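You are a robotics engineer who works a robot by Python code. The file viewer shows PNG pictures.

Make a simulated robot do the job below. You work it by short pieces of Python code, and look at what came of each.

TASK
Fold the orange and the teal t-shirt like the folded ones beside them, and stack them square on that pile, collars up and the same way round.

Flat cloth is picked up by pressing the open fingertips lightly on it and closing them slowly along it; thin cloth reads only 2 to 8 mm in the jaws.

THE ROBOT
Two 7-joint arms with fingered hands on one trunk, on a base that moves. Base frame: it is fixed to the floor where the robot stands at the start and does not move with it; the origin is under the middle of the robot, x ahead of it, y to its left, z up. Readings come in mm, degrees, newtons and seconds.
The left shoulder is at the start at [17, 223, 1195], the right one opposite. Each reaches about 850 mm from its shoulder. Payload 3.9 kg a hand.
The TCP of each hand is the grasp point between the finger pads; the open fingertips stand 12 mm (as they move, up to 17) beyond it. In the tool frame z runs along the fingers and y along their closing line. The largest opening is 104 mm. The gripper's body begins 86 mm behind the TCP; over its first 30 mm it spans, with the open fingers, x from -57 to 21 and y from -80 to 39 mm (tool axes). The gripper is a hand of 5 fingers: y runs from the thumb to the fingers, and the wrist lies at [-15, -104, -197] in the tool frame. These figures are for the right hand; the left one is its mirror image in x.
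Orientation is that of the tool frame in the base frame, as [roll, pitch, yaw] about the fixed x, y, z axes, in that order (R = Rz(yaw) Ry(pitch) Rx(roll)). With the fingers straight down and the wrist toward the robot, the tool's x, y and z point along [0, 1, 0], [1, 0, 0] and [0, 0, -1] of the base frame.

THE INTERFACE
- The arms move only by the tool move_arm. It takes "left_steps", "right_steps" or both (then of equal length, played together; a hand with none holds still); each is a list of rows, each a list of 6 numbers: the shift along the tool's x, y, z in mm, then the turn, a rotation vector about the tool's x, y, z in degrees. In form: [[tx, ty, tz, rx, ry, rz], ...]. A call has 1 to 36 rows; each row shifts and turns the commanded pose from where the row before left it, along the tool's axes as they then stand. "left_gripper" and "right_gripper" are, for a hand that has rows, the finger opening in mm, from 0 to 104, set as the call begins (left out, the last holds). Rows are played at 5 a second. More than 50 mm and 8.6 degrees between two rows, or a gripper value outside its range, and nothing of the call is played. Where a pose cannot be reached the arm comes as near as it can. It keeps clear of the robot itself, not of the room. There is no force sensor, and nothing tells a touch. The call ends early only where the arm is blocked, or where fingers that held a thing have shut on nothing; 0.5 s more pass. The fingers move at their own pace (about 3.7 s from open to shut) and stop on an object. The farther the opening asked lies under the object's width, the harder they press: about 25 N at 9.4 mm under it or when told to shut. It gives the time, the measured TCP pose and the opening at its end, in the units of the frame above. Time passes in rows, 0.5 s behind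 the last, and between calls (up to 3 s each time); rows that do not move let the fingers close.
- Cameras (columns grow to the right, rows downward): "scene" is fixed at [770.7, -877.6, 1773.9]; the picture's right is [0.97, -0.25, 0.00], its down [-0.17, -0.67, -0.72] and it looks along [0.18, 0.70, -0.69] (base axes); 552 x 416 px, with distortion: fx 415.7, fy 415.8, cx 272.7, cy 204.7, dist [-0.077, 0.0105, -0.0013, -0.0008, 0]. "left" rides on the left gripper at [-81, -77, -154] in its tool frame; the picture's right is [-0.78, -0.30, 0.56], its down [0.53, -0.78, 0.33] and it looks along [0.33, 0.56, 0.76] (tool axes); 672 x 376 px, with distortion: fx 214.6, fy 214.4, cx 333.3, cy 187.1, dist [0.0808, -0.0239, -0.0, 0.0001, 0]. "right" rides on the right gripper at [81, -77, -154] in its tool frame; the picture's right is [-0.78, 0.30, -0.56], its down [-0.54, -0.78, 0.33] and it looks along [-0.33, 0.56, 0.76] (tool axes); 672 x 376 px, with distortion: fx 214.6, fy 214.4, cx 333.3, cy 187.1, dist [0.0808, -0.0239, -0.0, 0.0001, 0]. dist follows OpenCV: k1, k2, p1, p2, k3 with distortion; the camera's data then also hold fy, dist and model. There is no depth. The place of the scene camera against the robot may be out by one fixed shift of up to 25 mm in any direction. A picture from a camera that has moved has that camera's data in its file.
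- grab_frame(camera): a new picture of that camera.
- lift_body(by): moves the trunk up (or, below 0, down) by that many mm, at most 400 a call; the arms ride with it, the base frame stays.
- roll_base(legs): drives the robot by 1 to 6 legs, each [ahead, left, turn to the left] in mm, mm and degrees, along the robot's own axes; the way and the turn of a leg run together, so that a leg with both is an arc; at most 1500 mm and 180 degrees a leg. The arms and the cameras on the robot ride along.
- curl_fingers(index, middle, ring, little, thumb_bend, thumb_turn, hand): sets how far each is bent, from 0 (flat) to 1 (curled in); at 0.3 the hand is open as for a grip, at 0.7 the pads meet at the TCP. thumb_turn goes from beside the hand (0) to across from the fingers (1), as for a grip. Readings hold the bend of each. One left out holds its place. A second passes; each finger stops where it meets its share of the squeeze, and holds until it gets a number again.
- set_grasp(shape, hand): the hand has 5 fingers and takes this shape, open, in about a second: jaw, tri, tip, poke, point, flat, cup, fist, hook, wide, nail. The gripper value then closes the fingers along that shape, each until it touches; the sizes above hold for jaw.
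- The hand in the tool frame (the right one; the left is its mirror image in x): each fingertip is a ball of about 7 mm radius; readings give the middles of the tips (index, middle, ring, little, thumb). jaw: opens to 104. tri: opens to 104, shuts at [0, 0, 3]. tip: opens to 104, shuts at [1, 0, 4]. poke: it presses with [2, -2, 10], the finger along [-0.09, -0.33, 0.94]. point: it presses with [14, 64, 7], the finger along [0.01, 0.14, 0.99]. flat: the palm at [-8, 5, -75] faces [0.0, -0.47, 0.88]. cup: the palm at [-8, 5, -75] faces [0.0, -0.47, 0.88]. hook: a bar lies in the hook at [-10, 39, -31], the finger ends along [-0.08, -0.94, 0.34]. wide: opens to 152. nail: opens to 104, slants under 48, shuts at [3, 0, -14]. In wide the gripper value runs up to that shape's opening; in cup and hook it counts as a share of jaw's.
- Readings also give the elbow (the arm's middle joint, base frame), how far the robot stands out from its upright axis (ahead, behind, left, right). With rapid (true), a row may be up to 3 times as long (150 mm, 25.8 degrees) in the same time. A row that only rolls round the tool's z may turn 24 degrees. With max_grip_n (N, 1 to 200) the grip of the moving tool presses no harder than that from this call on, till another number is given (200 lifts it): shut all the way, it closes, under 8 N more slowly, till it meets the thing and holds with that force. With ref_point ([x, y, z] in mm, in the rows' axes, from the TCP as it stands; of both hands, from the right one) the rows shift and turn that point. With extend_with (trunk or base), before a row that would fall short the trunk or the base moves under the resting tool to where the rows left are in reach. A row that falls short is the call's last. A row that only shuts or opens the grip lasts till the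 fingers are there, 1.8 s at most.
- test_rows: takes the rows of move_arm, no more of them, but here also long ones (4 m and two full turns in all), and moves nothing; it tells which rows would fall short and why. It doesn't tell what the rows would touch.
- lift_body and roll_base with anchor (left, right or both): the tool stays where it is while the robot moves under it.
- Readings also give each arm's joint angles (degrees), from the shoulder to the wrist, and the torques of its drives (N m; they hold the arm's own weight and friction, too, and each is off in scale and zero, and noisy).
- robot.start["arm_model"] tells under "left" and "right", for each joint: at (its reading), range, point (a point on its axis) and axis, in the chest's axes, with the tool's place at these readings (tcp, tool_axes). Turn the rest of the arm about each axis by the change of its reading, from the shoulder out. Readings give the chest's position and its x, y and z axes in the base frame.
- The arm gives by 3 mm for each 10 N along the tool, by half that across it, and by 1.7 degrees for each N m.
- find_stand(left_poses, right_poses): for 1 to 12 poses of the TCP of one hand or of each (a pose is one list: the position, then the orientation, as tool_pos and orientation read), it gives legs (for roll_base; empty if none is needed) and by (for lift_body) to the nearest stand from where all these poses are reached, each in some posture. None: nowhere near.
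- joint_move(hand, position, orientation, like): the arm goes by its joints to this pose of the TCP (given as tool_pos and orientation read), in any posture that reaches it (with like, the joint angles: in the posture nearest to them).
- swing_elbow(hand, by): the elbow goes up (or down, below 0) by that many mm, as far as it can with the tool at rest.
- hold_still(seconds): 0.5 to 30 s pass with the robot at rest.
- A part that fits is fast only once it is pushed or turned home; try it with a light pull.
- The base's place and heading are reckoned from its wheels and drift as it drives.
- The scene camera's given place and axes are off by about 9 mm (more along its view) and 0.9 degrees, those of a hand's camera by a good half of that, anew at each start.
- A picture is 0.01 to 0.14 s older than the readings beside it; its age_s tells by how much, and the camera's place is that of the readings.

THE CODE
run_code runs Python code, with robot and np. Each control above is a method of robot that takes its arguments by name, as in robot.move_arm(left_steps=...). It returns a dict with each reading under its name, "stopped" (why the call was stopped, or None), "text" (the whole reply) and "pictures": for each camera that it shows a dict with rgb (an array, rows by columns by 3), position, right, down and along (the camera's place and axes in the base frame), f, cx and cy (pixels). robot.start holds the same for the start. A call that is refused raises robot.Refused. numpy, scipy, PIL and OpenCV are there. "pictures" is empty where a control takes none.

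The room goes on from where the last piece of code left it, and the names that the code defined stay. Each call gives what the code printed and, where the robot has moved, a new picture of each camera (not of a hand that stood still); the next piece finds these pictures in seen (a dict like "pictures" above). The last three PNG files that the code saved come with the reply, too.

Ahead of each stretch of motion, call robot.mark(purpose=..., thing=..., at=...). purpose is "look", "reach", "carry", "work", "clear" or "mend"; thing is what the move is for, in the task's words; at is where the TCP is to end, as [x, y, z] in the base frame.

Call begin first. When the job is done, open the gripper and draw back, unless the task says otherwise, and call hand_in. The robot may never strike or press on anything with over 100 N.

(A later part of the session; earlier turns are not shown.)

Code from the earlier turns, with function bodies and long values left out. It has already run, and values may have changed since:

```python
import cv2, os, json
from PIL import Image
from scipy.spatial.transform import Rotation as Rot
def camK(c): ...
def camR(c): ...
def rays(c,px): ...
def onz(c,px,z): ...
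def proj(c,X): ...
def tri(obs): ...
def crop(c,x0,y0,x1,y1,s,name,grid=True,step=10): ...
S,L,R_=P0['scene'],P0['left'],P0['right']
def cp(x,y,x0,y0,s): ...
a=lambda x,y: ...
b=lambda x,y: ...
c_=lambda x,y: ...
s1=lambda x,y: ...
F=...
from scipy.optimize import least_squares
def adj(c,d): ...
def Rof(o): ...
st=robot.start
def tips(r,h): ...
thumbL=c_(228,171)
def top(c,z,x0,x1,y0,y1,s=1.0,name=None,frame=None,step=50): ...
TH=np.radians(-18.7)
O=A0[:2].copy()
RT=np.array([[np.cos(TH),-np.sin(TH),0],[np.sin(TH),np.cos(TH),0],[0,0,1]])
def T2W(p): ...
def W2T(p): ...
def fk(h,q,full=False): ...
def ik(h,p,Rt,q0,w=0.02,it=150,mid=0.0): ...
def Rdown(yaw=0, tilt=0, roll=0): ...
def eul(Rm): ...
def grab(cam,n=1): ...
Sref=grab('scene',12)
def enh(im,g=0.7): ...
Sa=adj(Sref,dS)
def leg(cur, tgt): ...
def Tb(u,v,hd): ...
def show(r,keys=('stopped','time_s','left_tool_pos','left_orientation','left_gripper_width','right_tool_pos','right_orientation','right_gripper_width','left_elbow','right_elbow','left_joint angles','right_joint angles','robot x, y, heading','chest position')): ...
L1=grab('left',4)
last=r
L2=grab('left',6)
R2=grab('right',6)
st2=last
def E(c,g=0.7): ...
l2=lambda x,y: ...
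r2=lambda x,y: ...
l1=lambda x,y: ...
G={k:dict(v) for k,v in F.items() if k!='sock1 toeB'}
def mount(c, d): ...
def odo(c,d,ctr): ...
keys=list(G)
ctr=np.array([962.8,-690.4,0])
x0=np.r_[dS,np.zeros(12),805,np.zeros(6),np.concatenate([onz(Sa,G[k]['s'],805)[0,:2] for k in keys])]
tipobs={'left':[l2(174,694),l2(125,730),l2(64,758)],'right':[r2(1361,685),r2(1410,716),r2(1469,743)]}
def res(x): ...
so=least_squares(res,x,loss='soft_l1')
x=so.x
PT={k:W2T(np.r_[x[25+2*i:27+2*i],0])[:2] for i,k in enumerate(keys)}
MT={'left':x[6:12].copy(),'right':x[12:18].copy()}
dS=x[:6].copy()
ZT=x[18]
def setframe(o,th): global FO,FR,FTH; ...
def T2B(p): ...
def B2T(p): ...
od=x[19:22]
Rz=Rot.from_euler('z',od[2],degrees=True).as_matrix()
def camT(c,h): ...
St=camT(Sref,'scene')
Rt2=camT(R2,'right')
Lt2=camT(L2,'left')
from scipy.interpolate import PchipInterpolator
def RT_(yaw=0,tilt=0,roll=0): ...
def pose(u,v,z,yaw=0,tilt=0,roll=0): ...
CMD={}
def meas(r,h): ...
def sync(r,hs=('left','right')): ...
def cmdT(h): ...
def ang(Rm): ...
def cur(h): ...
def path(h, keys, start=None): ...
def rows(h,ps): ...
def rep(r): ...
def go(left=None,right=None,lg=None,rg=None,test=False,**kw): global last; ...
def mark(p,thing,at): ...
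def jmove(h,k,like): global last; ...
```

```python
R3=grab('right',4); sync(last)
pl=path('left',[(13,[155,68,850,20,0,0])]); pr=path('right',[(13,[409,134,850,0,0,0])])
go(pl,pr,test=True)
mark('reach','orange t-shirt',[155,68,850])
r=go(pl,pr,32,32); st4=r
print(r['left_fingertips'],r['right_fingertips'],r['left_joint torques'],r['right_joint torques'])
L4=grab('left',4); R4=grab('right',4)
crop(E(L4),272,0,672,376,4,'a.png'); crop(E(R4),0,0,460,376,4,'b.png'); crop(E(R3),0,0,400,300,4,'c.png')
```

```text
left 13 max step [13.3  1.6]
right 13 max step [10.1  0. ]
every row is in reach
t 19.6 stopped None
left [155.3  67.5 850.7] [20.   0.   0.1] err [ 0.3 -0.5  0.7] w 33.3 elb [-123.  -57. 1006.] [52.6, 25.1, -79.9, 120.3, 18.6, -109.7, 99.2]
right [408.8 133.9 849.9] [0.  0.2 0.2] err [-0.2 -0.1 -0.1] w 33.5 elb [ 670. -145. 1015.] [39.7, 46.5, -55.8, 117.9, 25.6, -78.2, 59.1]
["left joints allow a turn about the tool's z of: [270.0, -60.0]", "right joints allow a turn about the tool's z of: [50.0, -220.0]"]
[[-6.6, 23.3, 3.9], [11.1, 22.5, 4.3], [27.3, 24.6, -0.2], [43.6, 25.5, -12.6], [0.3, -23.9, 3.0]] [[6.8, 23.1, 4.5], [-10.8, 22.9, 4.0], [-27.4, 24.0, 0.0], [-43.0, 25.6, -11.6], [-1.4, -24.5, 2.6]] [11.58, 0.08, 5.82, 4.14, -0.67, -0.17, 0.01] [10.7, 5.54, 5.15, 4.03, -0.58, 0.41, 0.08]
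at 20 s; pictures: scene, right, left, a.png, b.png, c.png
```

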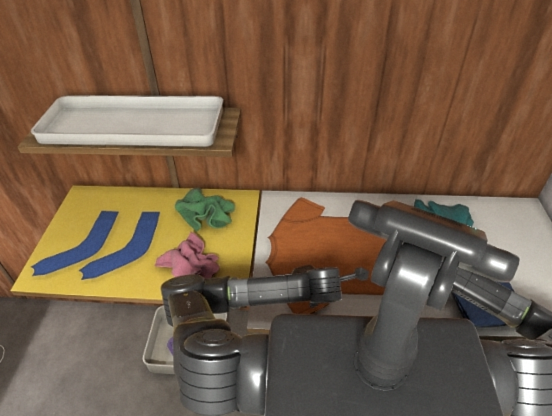

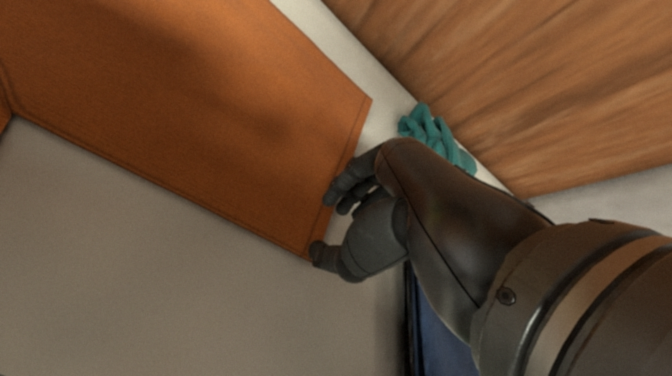

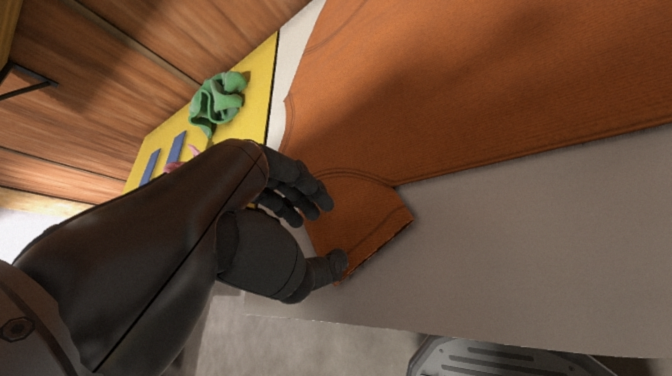

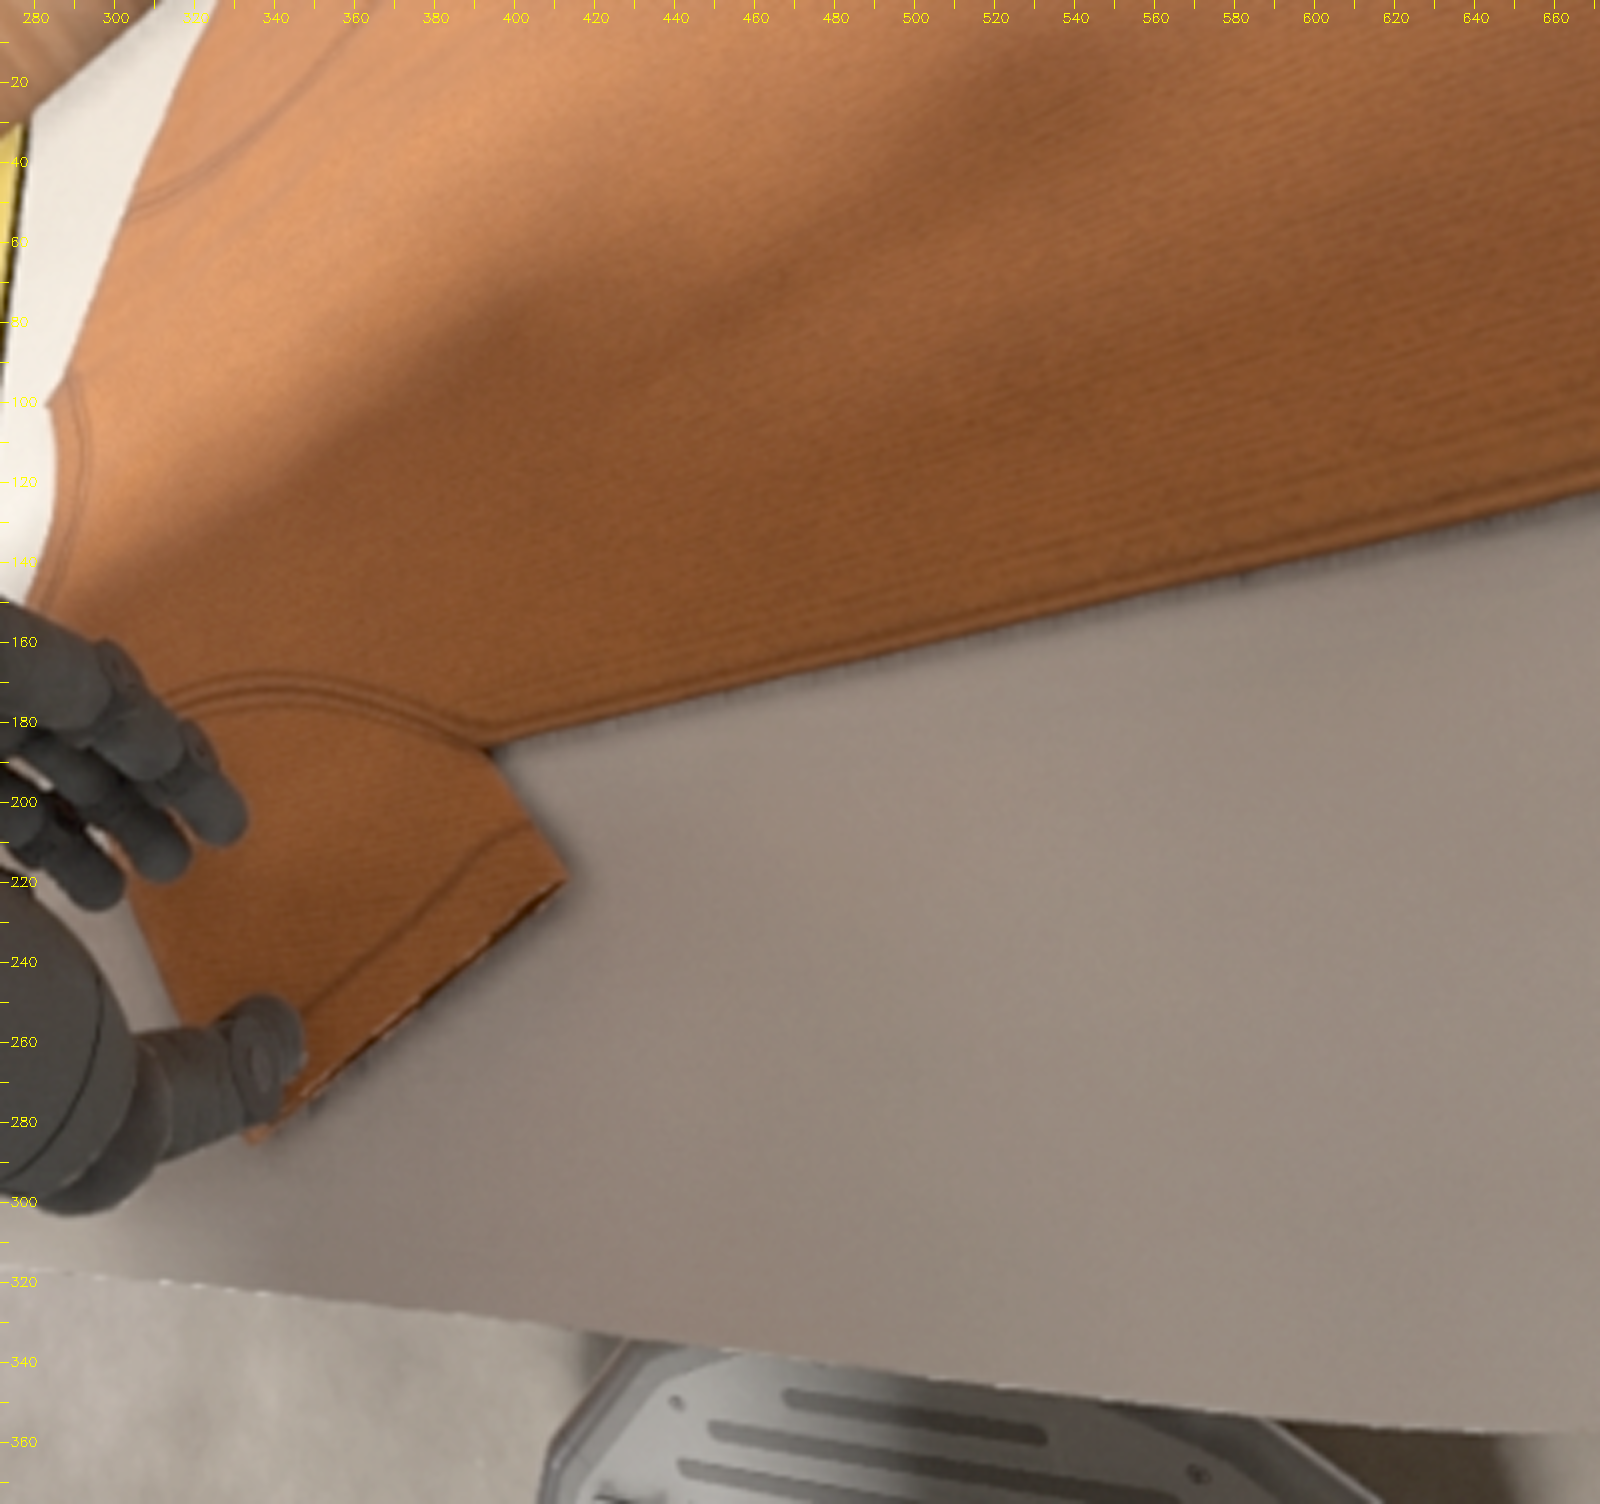

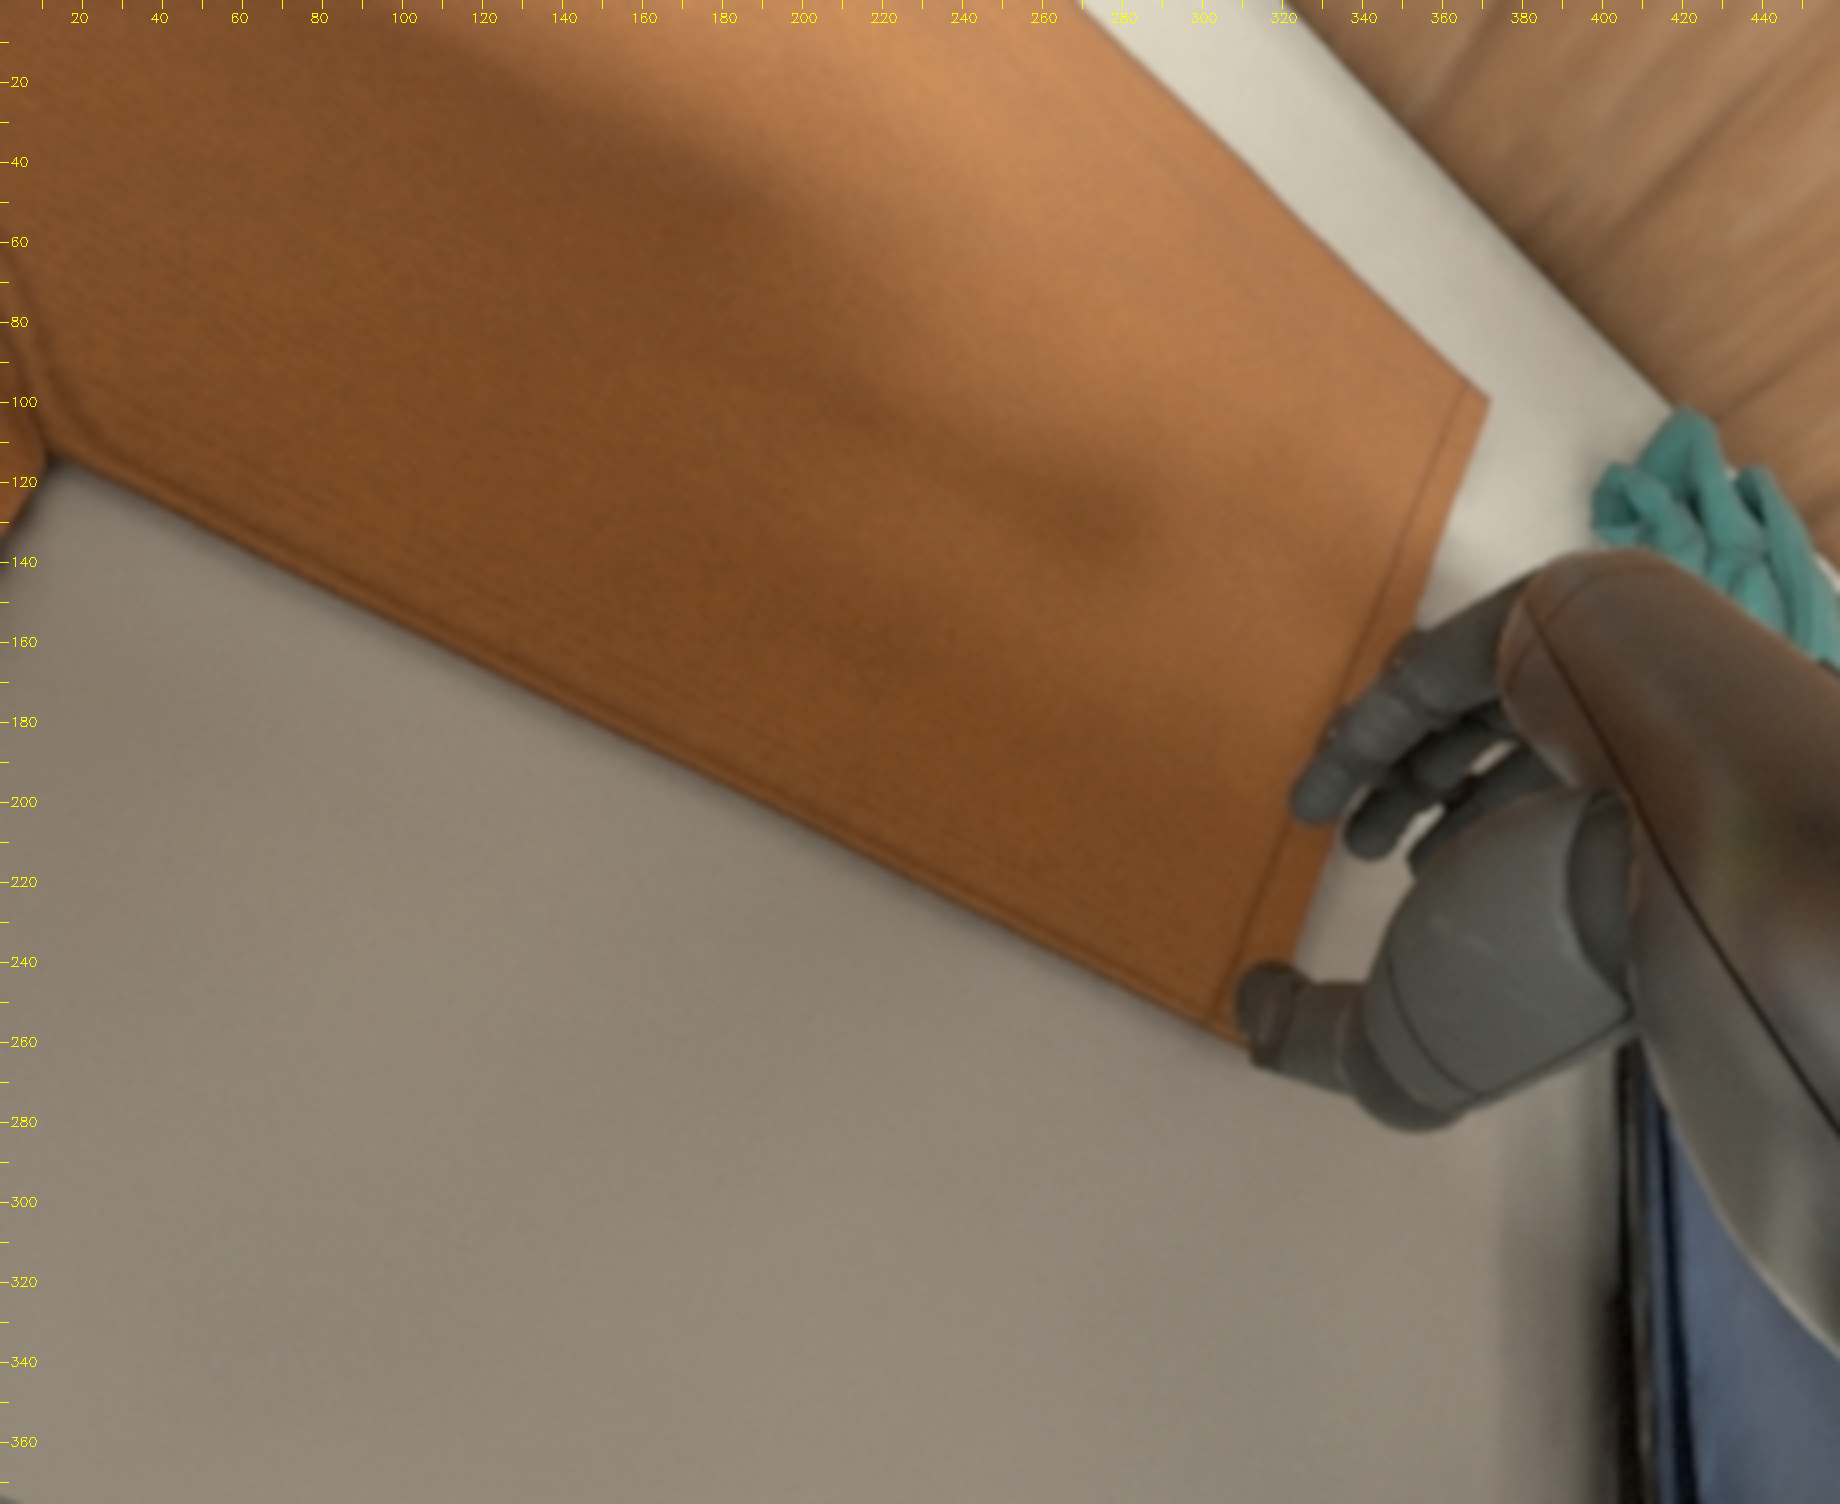

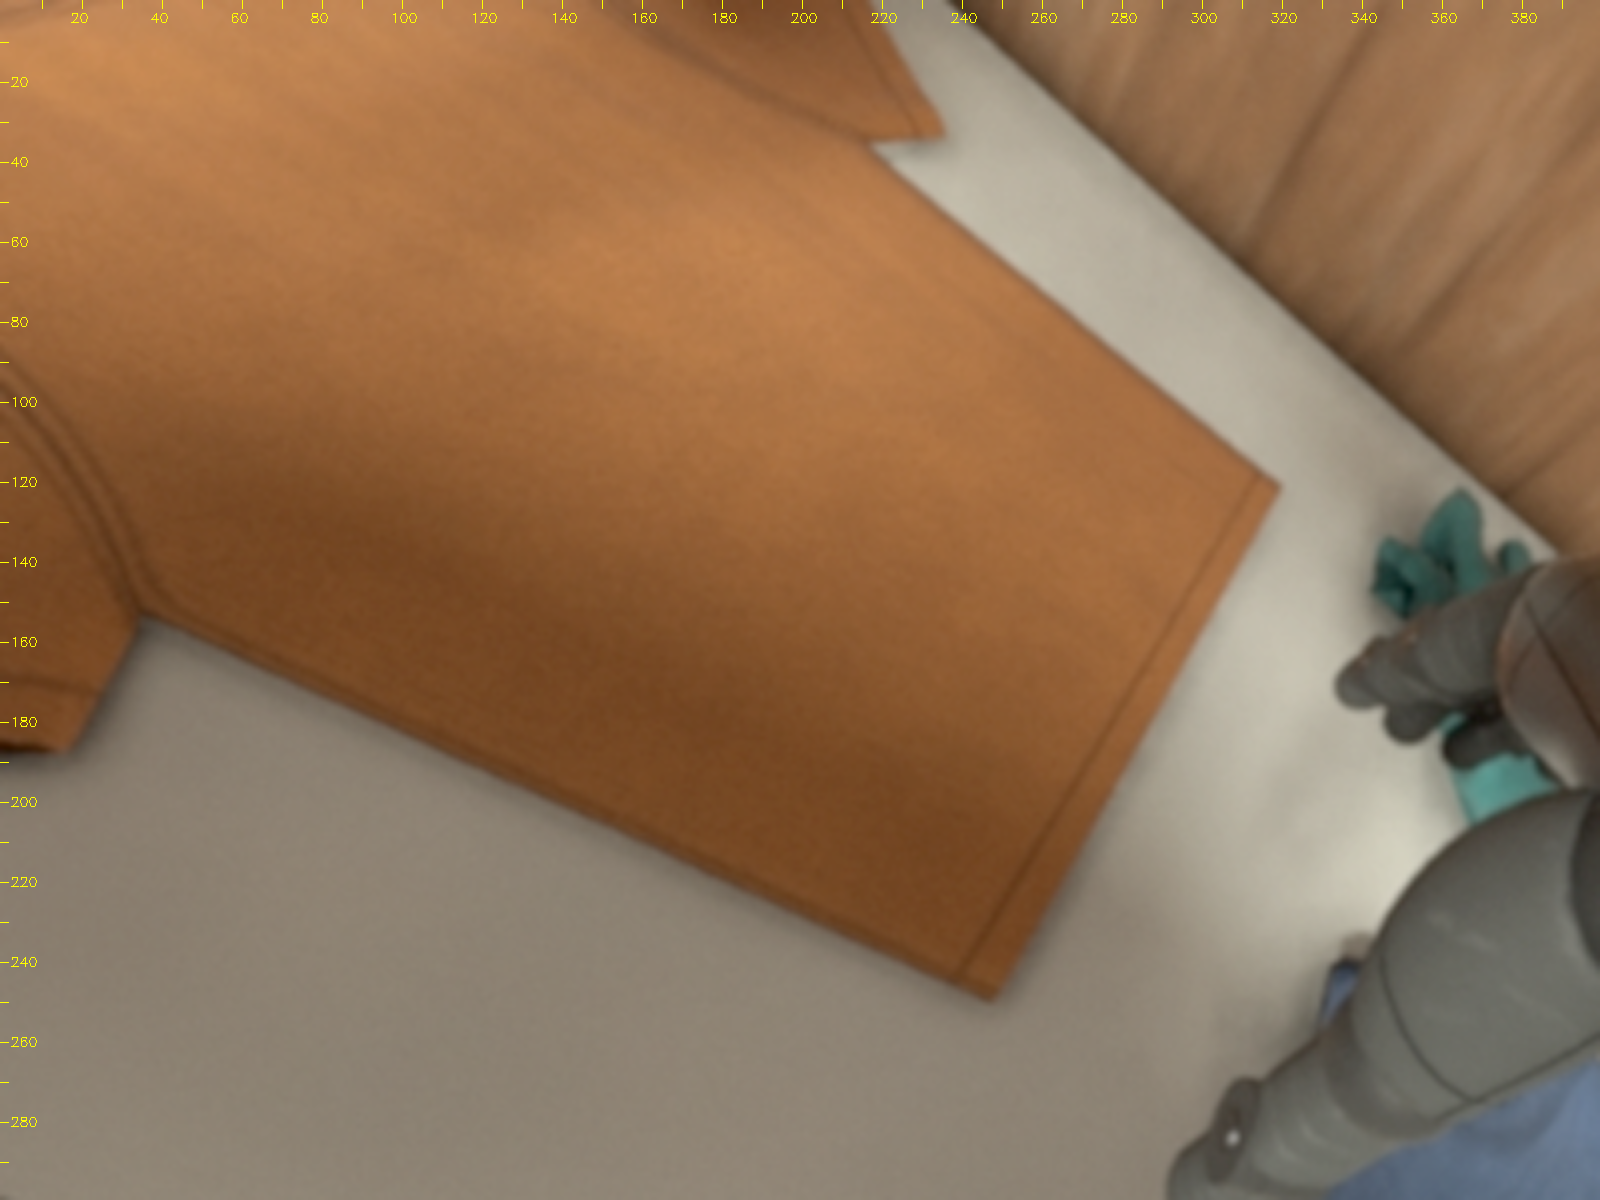

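```python
G['near sleeve bot'].update(A=l2(570,879),C=r2(65,753)); G['near pit'].update(A=l2(488,748),B=r2(52,456),C=r2(142,616))
G['neck far'].update(A=l2(44,405)); G['near sleeve top'].update(A=l2(250,1146)); G['ywall'].update(A=l2(25,121)); G['far hem'].update(B=r2(1492,399),C=r2(1283,485))
G['near hem'].update(C=r2(991,1002)); G['far sleeve bot'].update(C=r2(950,139)); G['far pit'].update(C=r2(868,145))
tipobs4={'left':[l2(218,817),l2(161,853),l2(96,882)],'right':[r2(1318,798),r2(1369,833)]}
def res(x):
    z=x[18]; od=x[19:22]
    o=lambda c,d:odo(mount(c,d),od,ctr)
    cs={'s':adj(S,x[0:6]),'l':mount(L,x[6:12]),'r':mount(R_,x[12:18]),'m':odo(mount(L1,x[6:12]),x[22:25],np.zeros(3)),'L':o(L2,x[6:12]),'R':o(R2,x[12:18]),'A':o(L4,x[6:12]),'B':o(R4,x[12:18]),'C':o(R3,x[12:18])}
    r=[]
    for i,k in enumerate(keys):
        X=np.r_[x[25+2*i:27+2*i],z+(0 if 'corner' in k or 'wall' in k else 3)]
        for n,p in G[k].items(): r+=list((proj(cs[n],X)[0]-p)/0.6)
    r+=list((proj(cs['s'],tips(st,'left')[4])[0]-thumbL)/1.0)
    Rz=Rot.from_euler('z',od[2],degrees=True).as_matrix()
    for h,p in(('left',s1(330,470)),('right',s1(1187,535))):
        X=Rz@(tips(st2,h)[4]-ctr)+ctr+np.r_[od[:2],0]; r+=list((proj(cs['s'],X)[0]-p)/1.0)
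    for h,c,c4,d in(('left',L2,L4,x[6:12]),('right',R2,R4,x[12:18])):
        r+=list(((proj(mount(c,d),tips(st2,h)[:3])-tipobs[h])/2.0).ravel())
        r+=list(((proj(mount(c4,d),tips(st4,h)[:len(tipobs4[h])])-tipobs4[h])/1.5).ravel())
    r+=list(x[0:3]/15)+list(x[3:6]/0.6)+list(x[6:9]/[3,3,9])+list(x[9:12]/.35)+list(x[12:15]/[3,3,9])+list(x[15:18]/.35)+list(x[22:25]/[2,2,.15])
    return np.array(r)
so=least_squares(res,x,loss='soft_l1'); x=so.x; XB=x.copy()
print(np.round(x[:25],2),so.cost); print(np.round(so.fun[-50:],1))
print('sd',np.round(np.sqrt(np.diag(np.linalg.inv(so.jac.T@so.jac)))[:25],2))
PT={k:W2T(np.r_[x[25+2*i:27+2*i],0])[:2] for i,k in enumerate(keys)}
for k in keys[6:]: print(k,np.round(PT[k]))
MT={'left':x[6:12].copy(),'right':x[12:18].copy()}; dS=x[:6].copy(); ZT=x[18]
od=x[19:22]; Rz=Rot.from_euler('z',od[2],degrees=True).as_matrix()
setframe(Rz.T@(np.r_[O,0]-ctr-np.r_[od[:2],0])+ctr,np.degrees(TH)-od[2])
print(cur('left'),cur('right'))
```

```text
[  2.03  -1.18   1.39   0.09   0.64  -1.42   5.67  -0.97  12.64   0.33  -0.43  -0.04   4.89   5.9    1.24  -0.1    0.07  -0.53 800.21  -0.28   1.3    1.28
  -0.43  -0.48   0.07] 31.08726913009252
[-0.   0.7  0.3  0.3 -0.2 -0.8 -0.5 -0.1  0.1  0.4  0.3  0.   0.2  0.3 -0.5  0.1  0.7 -0.4 -0.3  0.3 -0.1  0.3  0.9 -0.1  0.9 -0.5 -0.3  0.7  0.1  0.1 -0.1
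  0.1  0.2  1.1 -2.4  1.9 -0.3  1.4  1.  -1.2 -0.1  1.6  2.   0.1 -0.3  0.2 -1.5 -0.2 -0.2  0.5]
sd [6.8  4.59 4.52 0.2  0.19 0.25 0.88 0.8  1.37 0.16 0.15 0.14 0.97 0.85 1.15 0.15 0.12 0.15 1.57 4.26 2.53 0.21 0.62 1.1  0.11]
ycorner [-11.  71.]
wcorner [-3. -2.]
far sleeve top [138. 505.]
near sleeve top [133.  27.]
near sleeve bot [216.  78.]
near hem [430. 112.]
ywall [ -6. 539.]
neck far [ 34. 316.]
far hem [433. 411.]
far sleeve bot [219. 454.]
far pit [204. 415.]
near pit [202. 112.]
neck near [ 32. 216.]
[156.3843942   68.96060446 850.          20.03552498  -0.           0.        ] [410.34342355 135.11807882 850.           0.03552498  -0.           0.        ]
at 20 s; pictures: none, as the robot has not moved
```

```python
pl=path('left',[(3,[156.5,70,819,20,0,0]),(3,[156.5,70,809,20,0,0])]); pr=path('right',[(3,[410,137,819,0,0,0]),(3,[410,137,809,0,0,0])])
mark('reach','orange t-shirt',[156.5,70,809])
r=go(pl,pr)
def ft(r):
    for h in('left','right'): print(h,r[h+'_fingertips'],r[h+'_bend'],r[h+'_joint torques'])
ft(r)
```

```text
t 21.3 stopped None
left [156.2  69.2 812.7] [20.1  0.3 -0.1] err [-0.3 -0.8  3.7] w 33.5 elb [-124.  -67.  997.] [50.0, 25.6, -83.5, 116.2, 14.6, -104.1, 100.8]
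right [409.7 137.8 812.5] [-0.   0.7  0.2] err [-0.3  0.8  3.5] w 34.3 elb [ 666. -152. 1002.] [36.3, 45.1, -57.5, 113.4, 20.9, -72.8, 59.7]
["left joints allow a turn about the tool's z of: [90.0, -60.0]", "right joints allow a turn about the tool's z of: [60.0, -220.0]"]
left [[-6.6, 23.3, 3.9], [11.1, 22.5, 4.3], [27.3, 24.6, -0.2], [43.6, 25.5, -12.6], [0.3, -23.9, 3.0]] [0.58, 0.58, 0.58, 0.58, 0.56, 1.0] [9.33, 0.58, 3.79, 3.25, 0.09, -0.13, -0.05]
right [[5.5, 22.2, 4.0], [-11.6, 22.1, 2.8], [-26.6, 23.5, -0.2], [-43.0, 25.0, -12.3], [-1.4, -24.5, 2.6]] [0.59, 0.59, 0.58, 0.58, 0.56, 1.0] [7.48, 4.94, 3.32, 3.39, 0.03, 0.16, 0.08]
at 21 s; pictures: scene, right, left
```

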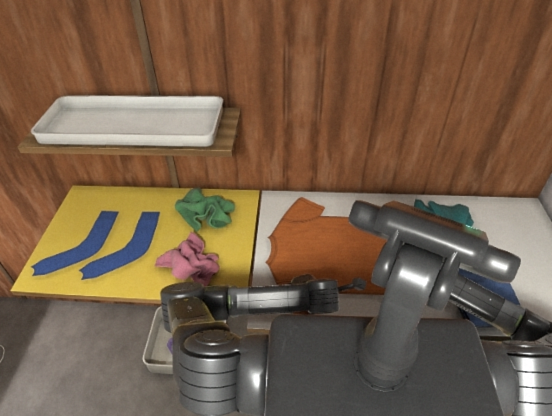

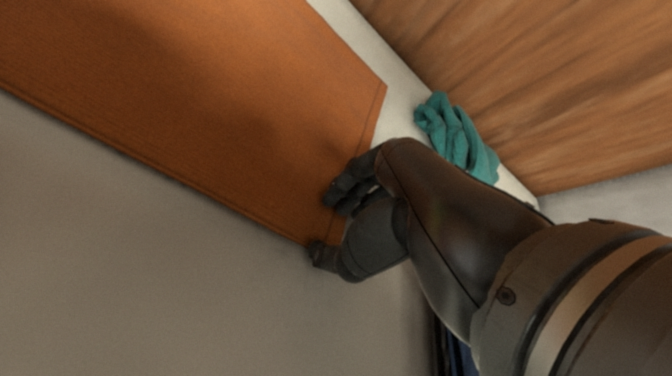

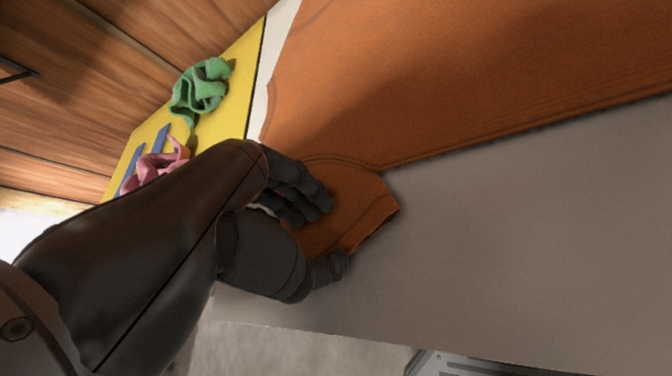

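```python
d=np.array([-np.sin(np.radians(20)),np.cos(np.radians(20))])*11
pl=path('left',[(4,[156.5+d[0],70+d[1],810.3,20,0,0]),(4,[156.5+d[0],70+d[1],810.3,20,0,0])]); pr=path('right',[(4,[410,148,810.3,0,0,0]),(4,[410,148,810.3,0,0,0])])
mark('work','orange t-shirt',[153,80,811])
r=go(pl,pr,0,0); ft(r)
def zoom(name='a.png',s=4):
    a=grab('left',3); b=grab('right',3)
    A=cv2.resize(enh(a['rgb'],.6)[120:330,250:480],None,fx=s,fy=s,interpolation=cv2.INTER_CUBIC); B=cv2.resize(enh(b['rgb'],.6)[120:330,190:420],None,fx=s,fy=s,interpolation=cv2.INTER_CUBIC)
    Image.fromarray(np.hstack([A,B])).save(name); return a,b
_=zoom()
```

```text
t 23.5 stopped None
left [152.8  79.9 813.3] [20.1  0.1 -0.1] err [ 0.  -0.4  3. ] w 0.0 elb [-126.  -65.  999.] [50.7, 26.0, -82.5, 115.1, 15.6, -102.8, 99.6]
right [408.7 148.1 813. ] [0.1 0.4 0.3] err [-1.3  0.1  2.7] w 5.5 elb [ 664. -144. 1005.] [38.4, 44.6, -58.4, 111.5, 22.5, -72.2, 59.2]
["left joints allow a turn about the tool's z of: [90.0, -70.0]", "right joints allow a turn about the tool's z of: [60.0, -210.0]"]
left [[-7.0, 4.0, 5.0], [11.0, 4.2, 4.5], [27.2, 0.6, 0.8], [41.8, 0.6, -11.4], [-0.2, -6.3, 2.8]] [0.7, 0.71, 0.71, 0.72, 0.7, 1.0] [9.65, 0.28, 4.71, 3.71, -0.04, -0.04, -0.06]
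right [[5.3, 11.4, 3.5], [-10.5, 7.6, 3.2], [-26.4, 5.3, -0.1], [-42.5, 7.2, -12.0], [-0.9, 0.0, -0.7]] [0.67, 0.7, 0.7, 0.71, 0.7, 1.0] [9.36, 5.75, 4.39, 3.0, -0.41, 0.07, -0.02]
at 24 s; pictures: scene, right, left, a.png
```

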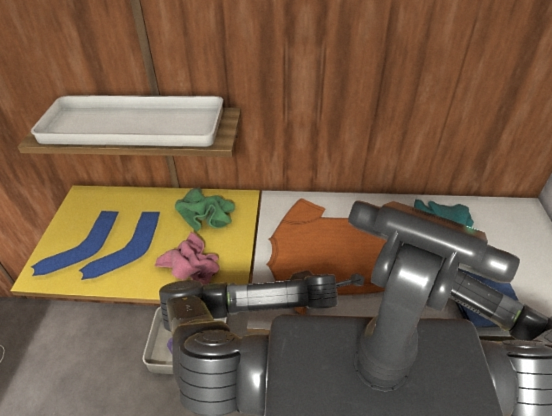

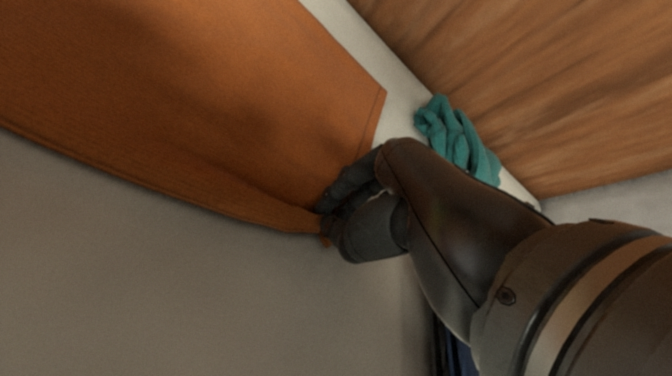

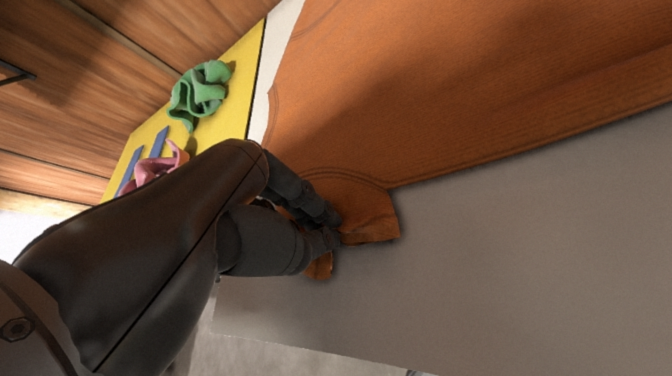

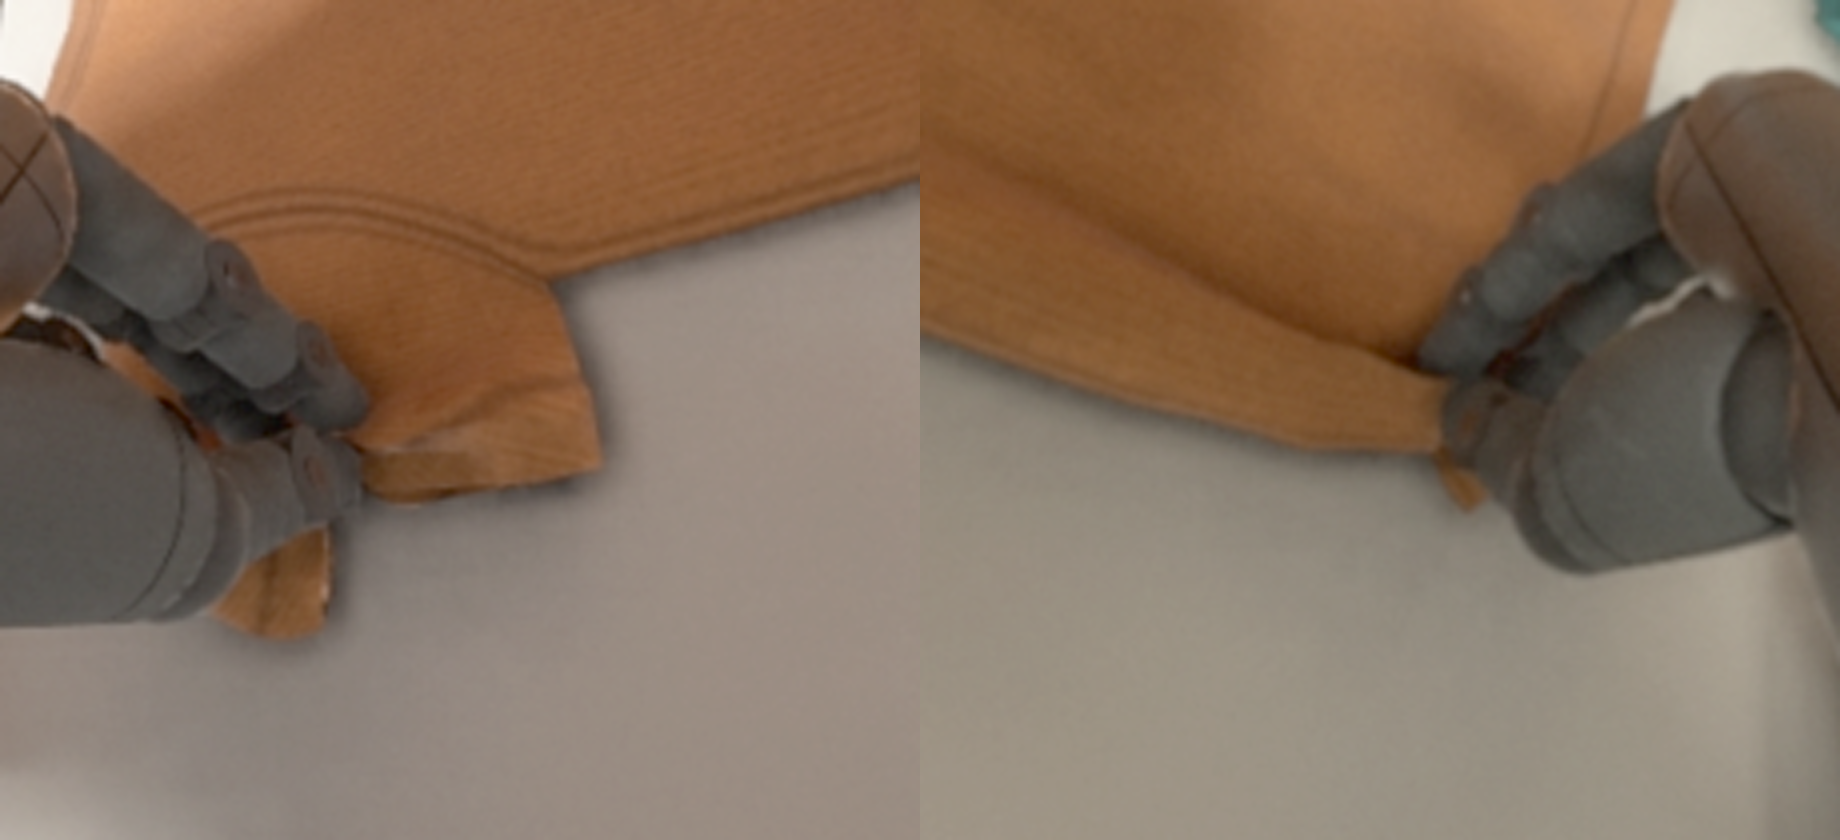

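```python
pl=path('left',[(3,[152,100,850,14,0,0]),(5,[151,175,895,0,0,0])]); pr=path('right',[(3,[410,154,832,0,0,0]),(5,[411,184,856,0,0,0])])
mark('work','orange t-shirt',[151,175,895])
r=go(pl,pr); ft(r); _=zoom()
```

```text
t 26.1 stopped None
left [150.3 174.3 896.8] [ 0.2 -0.1  0. ] err [-0.7 -0.7  1.8] w 0.0 elb [-149.  -33. 1066.] [64.5, 30.4, -75.7, 108.2, 32.6, -86.1, 73.1]
right [410.4 184.6 856.6] [0.1 0.2 0.2] err [-0.6  0.6  0.6] w 4.3 elb [ 655. -117. 1019.] [45.1, 42.5, -55.7, 108.2, 29.1, -75.9, 54.2]
["left joints allow a turn about the tool's z of: [220.0, -110.0]", "right joints allow a turn about the tool's z of: [120.0, -200.0]"]
left [[-5.5, 5.4, 4.4], [11.0, 4.2, 4.5], [26.5, -0.4, 0.6], [41.8, 0.6, -11.4], [0.9, -6.3, 3.0]] [0.69, 0.71, 0.71, 0.72, 0.7, 1.0] [14.46, 0.72, 6.84, 3.18, -0.67, 0.15, -0.01]
right [[9.2, 8.5, 3.7], [-10.5, 7.6, 3.2], [-26.7, 4.0, 0.8], [-42.0, 5.9, -11.5], [1.2, -0.8, -0.8]] [0.69, 0.7, 0.71, 0.71, 0.7, 1.0] [12.09, 5.42, 5.66, 3.9, -0.75, 0.33, 0.05]
at 26 s; pictures: scene, right, left, a.png
```

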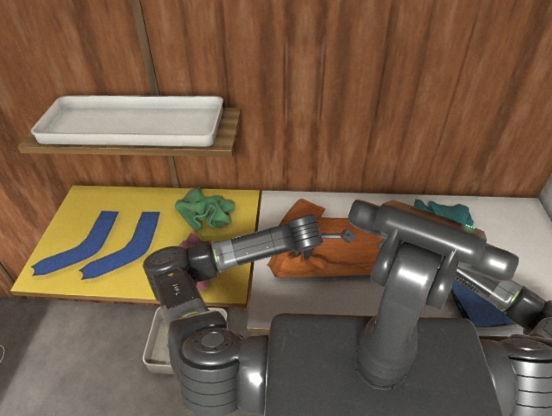

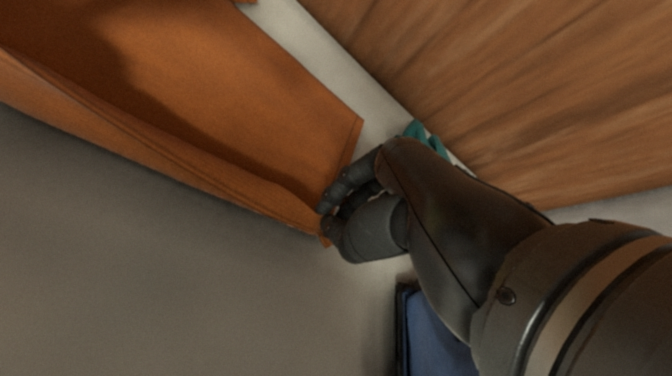

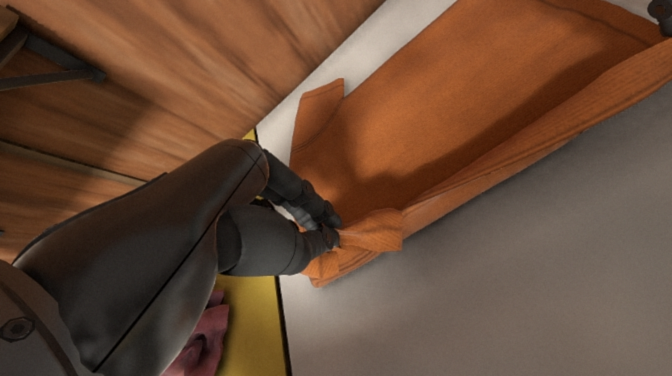

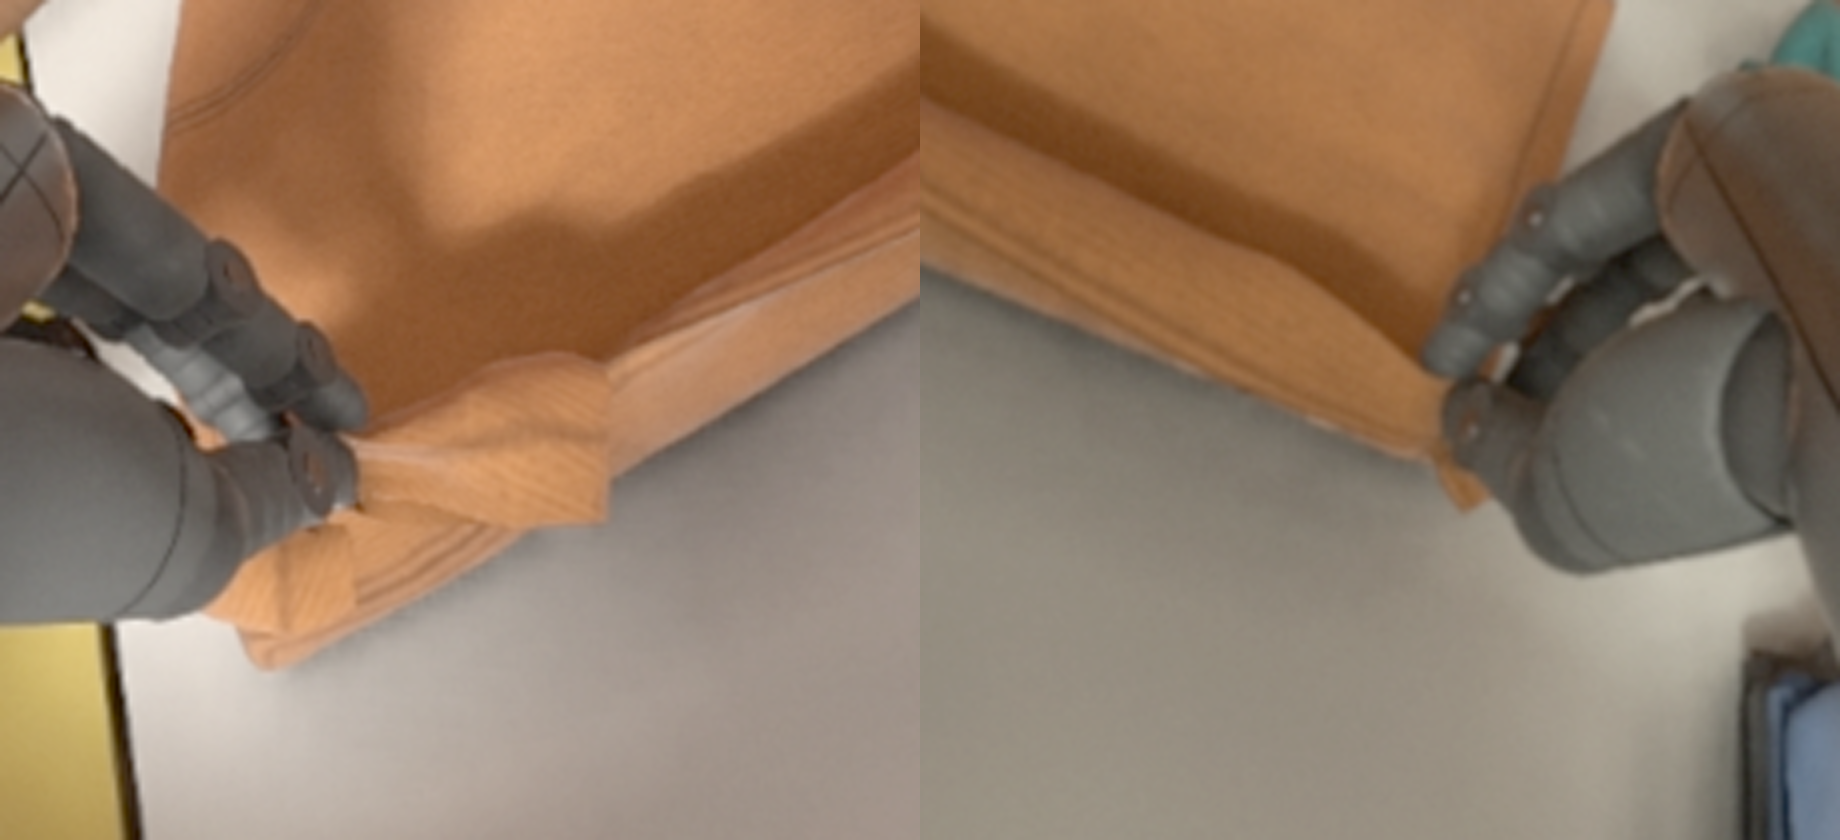

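```python
pl=path('left',[(4,[152,238,868,-11,-10,0]),(4,[154,268,822,-18,-18,0])]); pr=path('right',[(4,[411,199,843,0,-10,0]),(4,[411,204,821,0,-18,0])])
go(pl,pr,test=True)
mark('work','orange t-shirt',[154,268,822])
r=go(pl,pr); a_,b_=zoom()
def tv(c,h,name,z=None,box=(-20,560,-20,560),s=1.7,g=0.7): return top(E(camT(c,h),g),ZT+4 if z is None else z,*box,s,name)
_=tv(a_,'left','b.png'); _=tv(b_,'right','c.png')
```

```text
left 8 max step [19.8  4.1]
right 8 max step [6.4 2.7]
every row is in reach
t 28.6 stopped None
left [154.3 267.5 823.5] [-17.8 -17.9  -0.2] err [ 0.3 -0.5  1.5] w 0.0 elb [ -66.    1. 1071.] [67.9, 14.9, -74.1, 60.1, 57.2, -69.3, 27.1]
right [410.6 204.1 821.5] [  0.1 -17.7  -0.1] err [-0.4  0.1  0.5] w 1.8 elb [ 612.  -75. 1023.] [51.8, 33.3, -56.3, 86.6, 44.2, -81.4, 41.6]
["left joints allow a turn about the tool's z of: [50.0, -70.0]", "right joints allow a turn about the tool's z of: [110.0, -100.0]"]
at 29 s; pictures: scene, right, left, a.png, b.png, c.png
```

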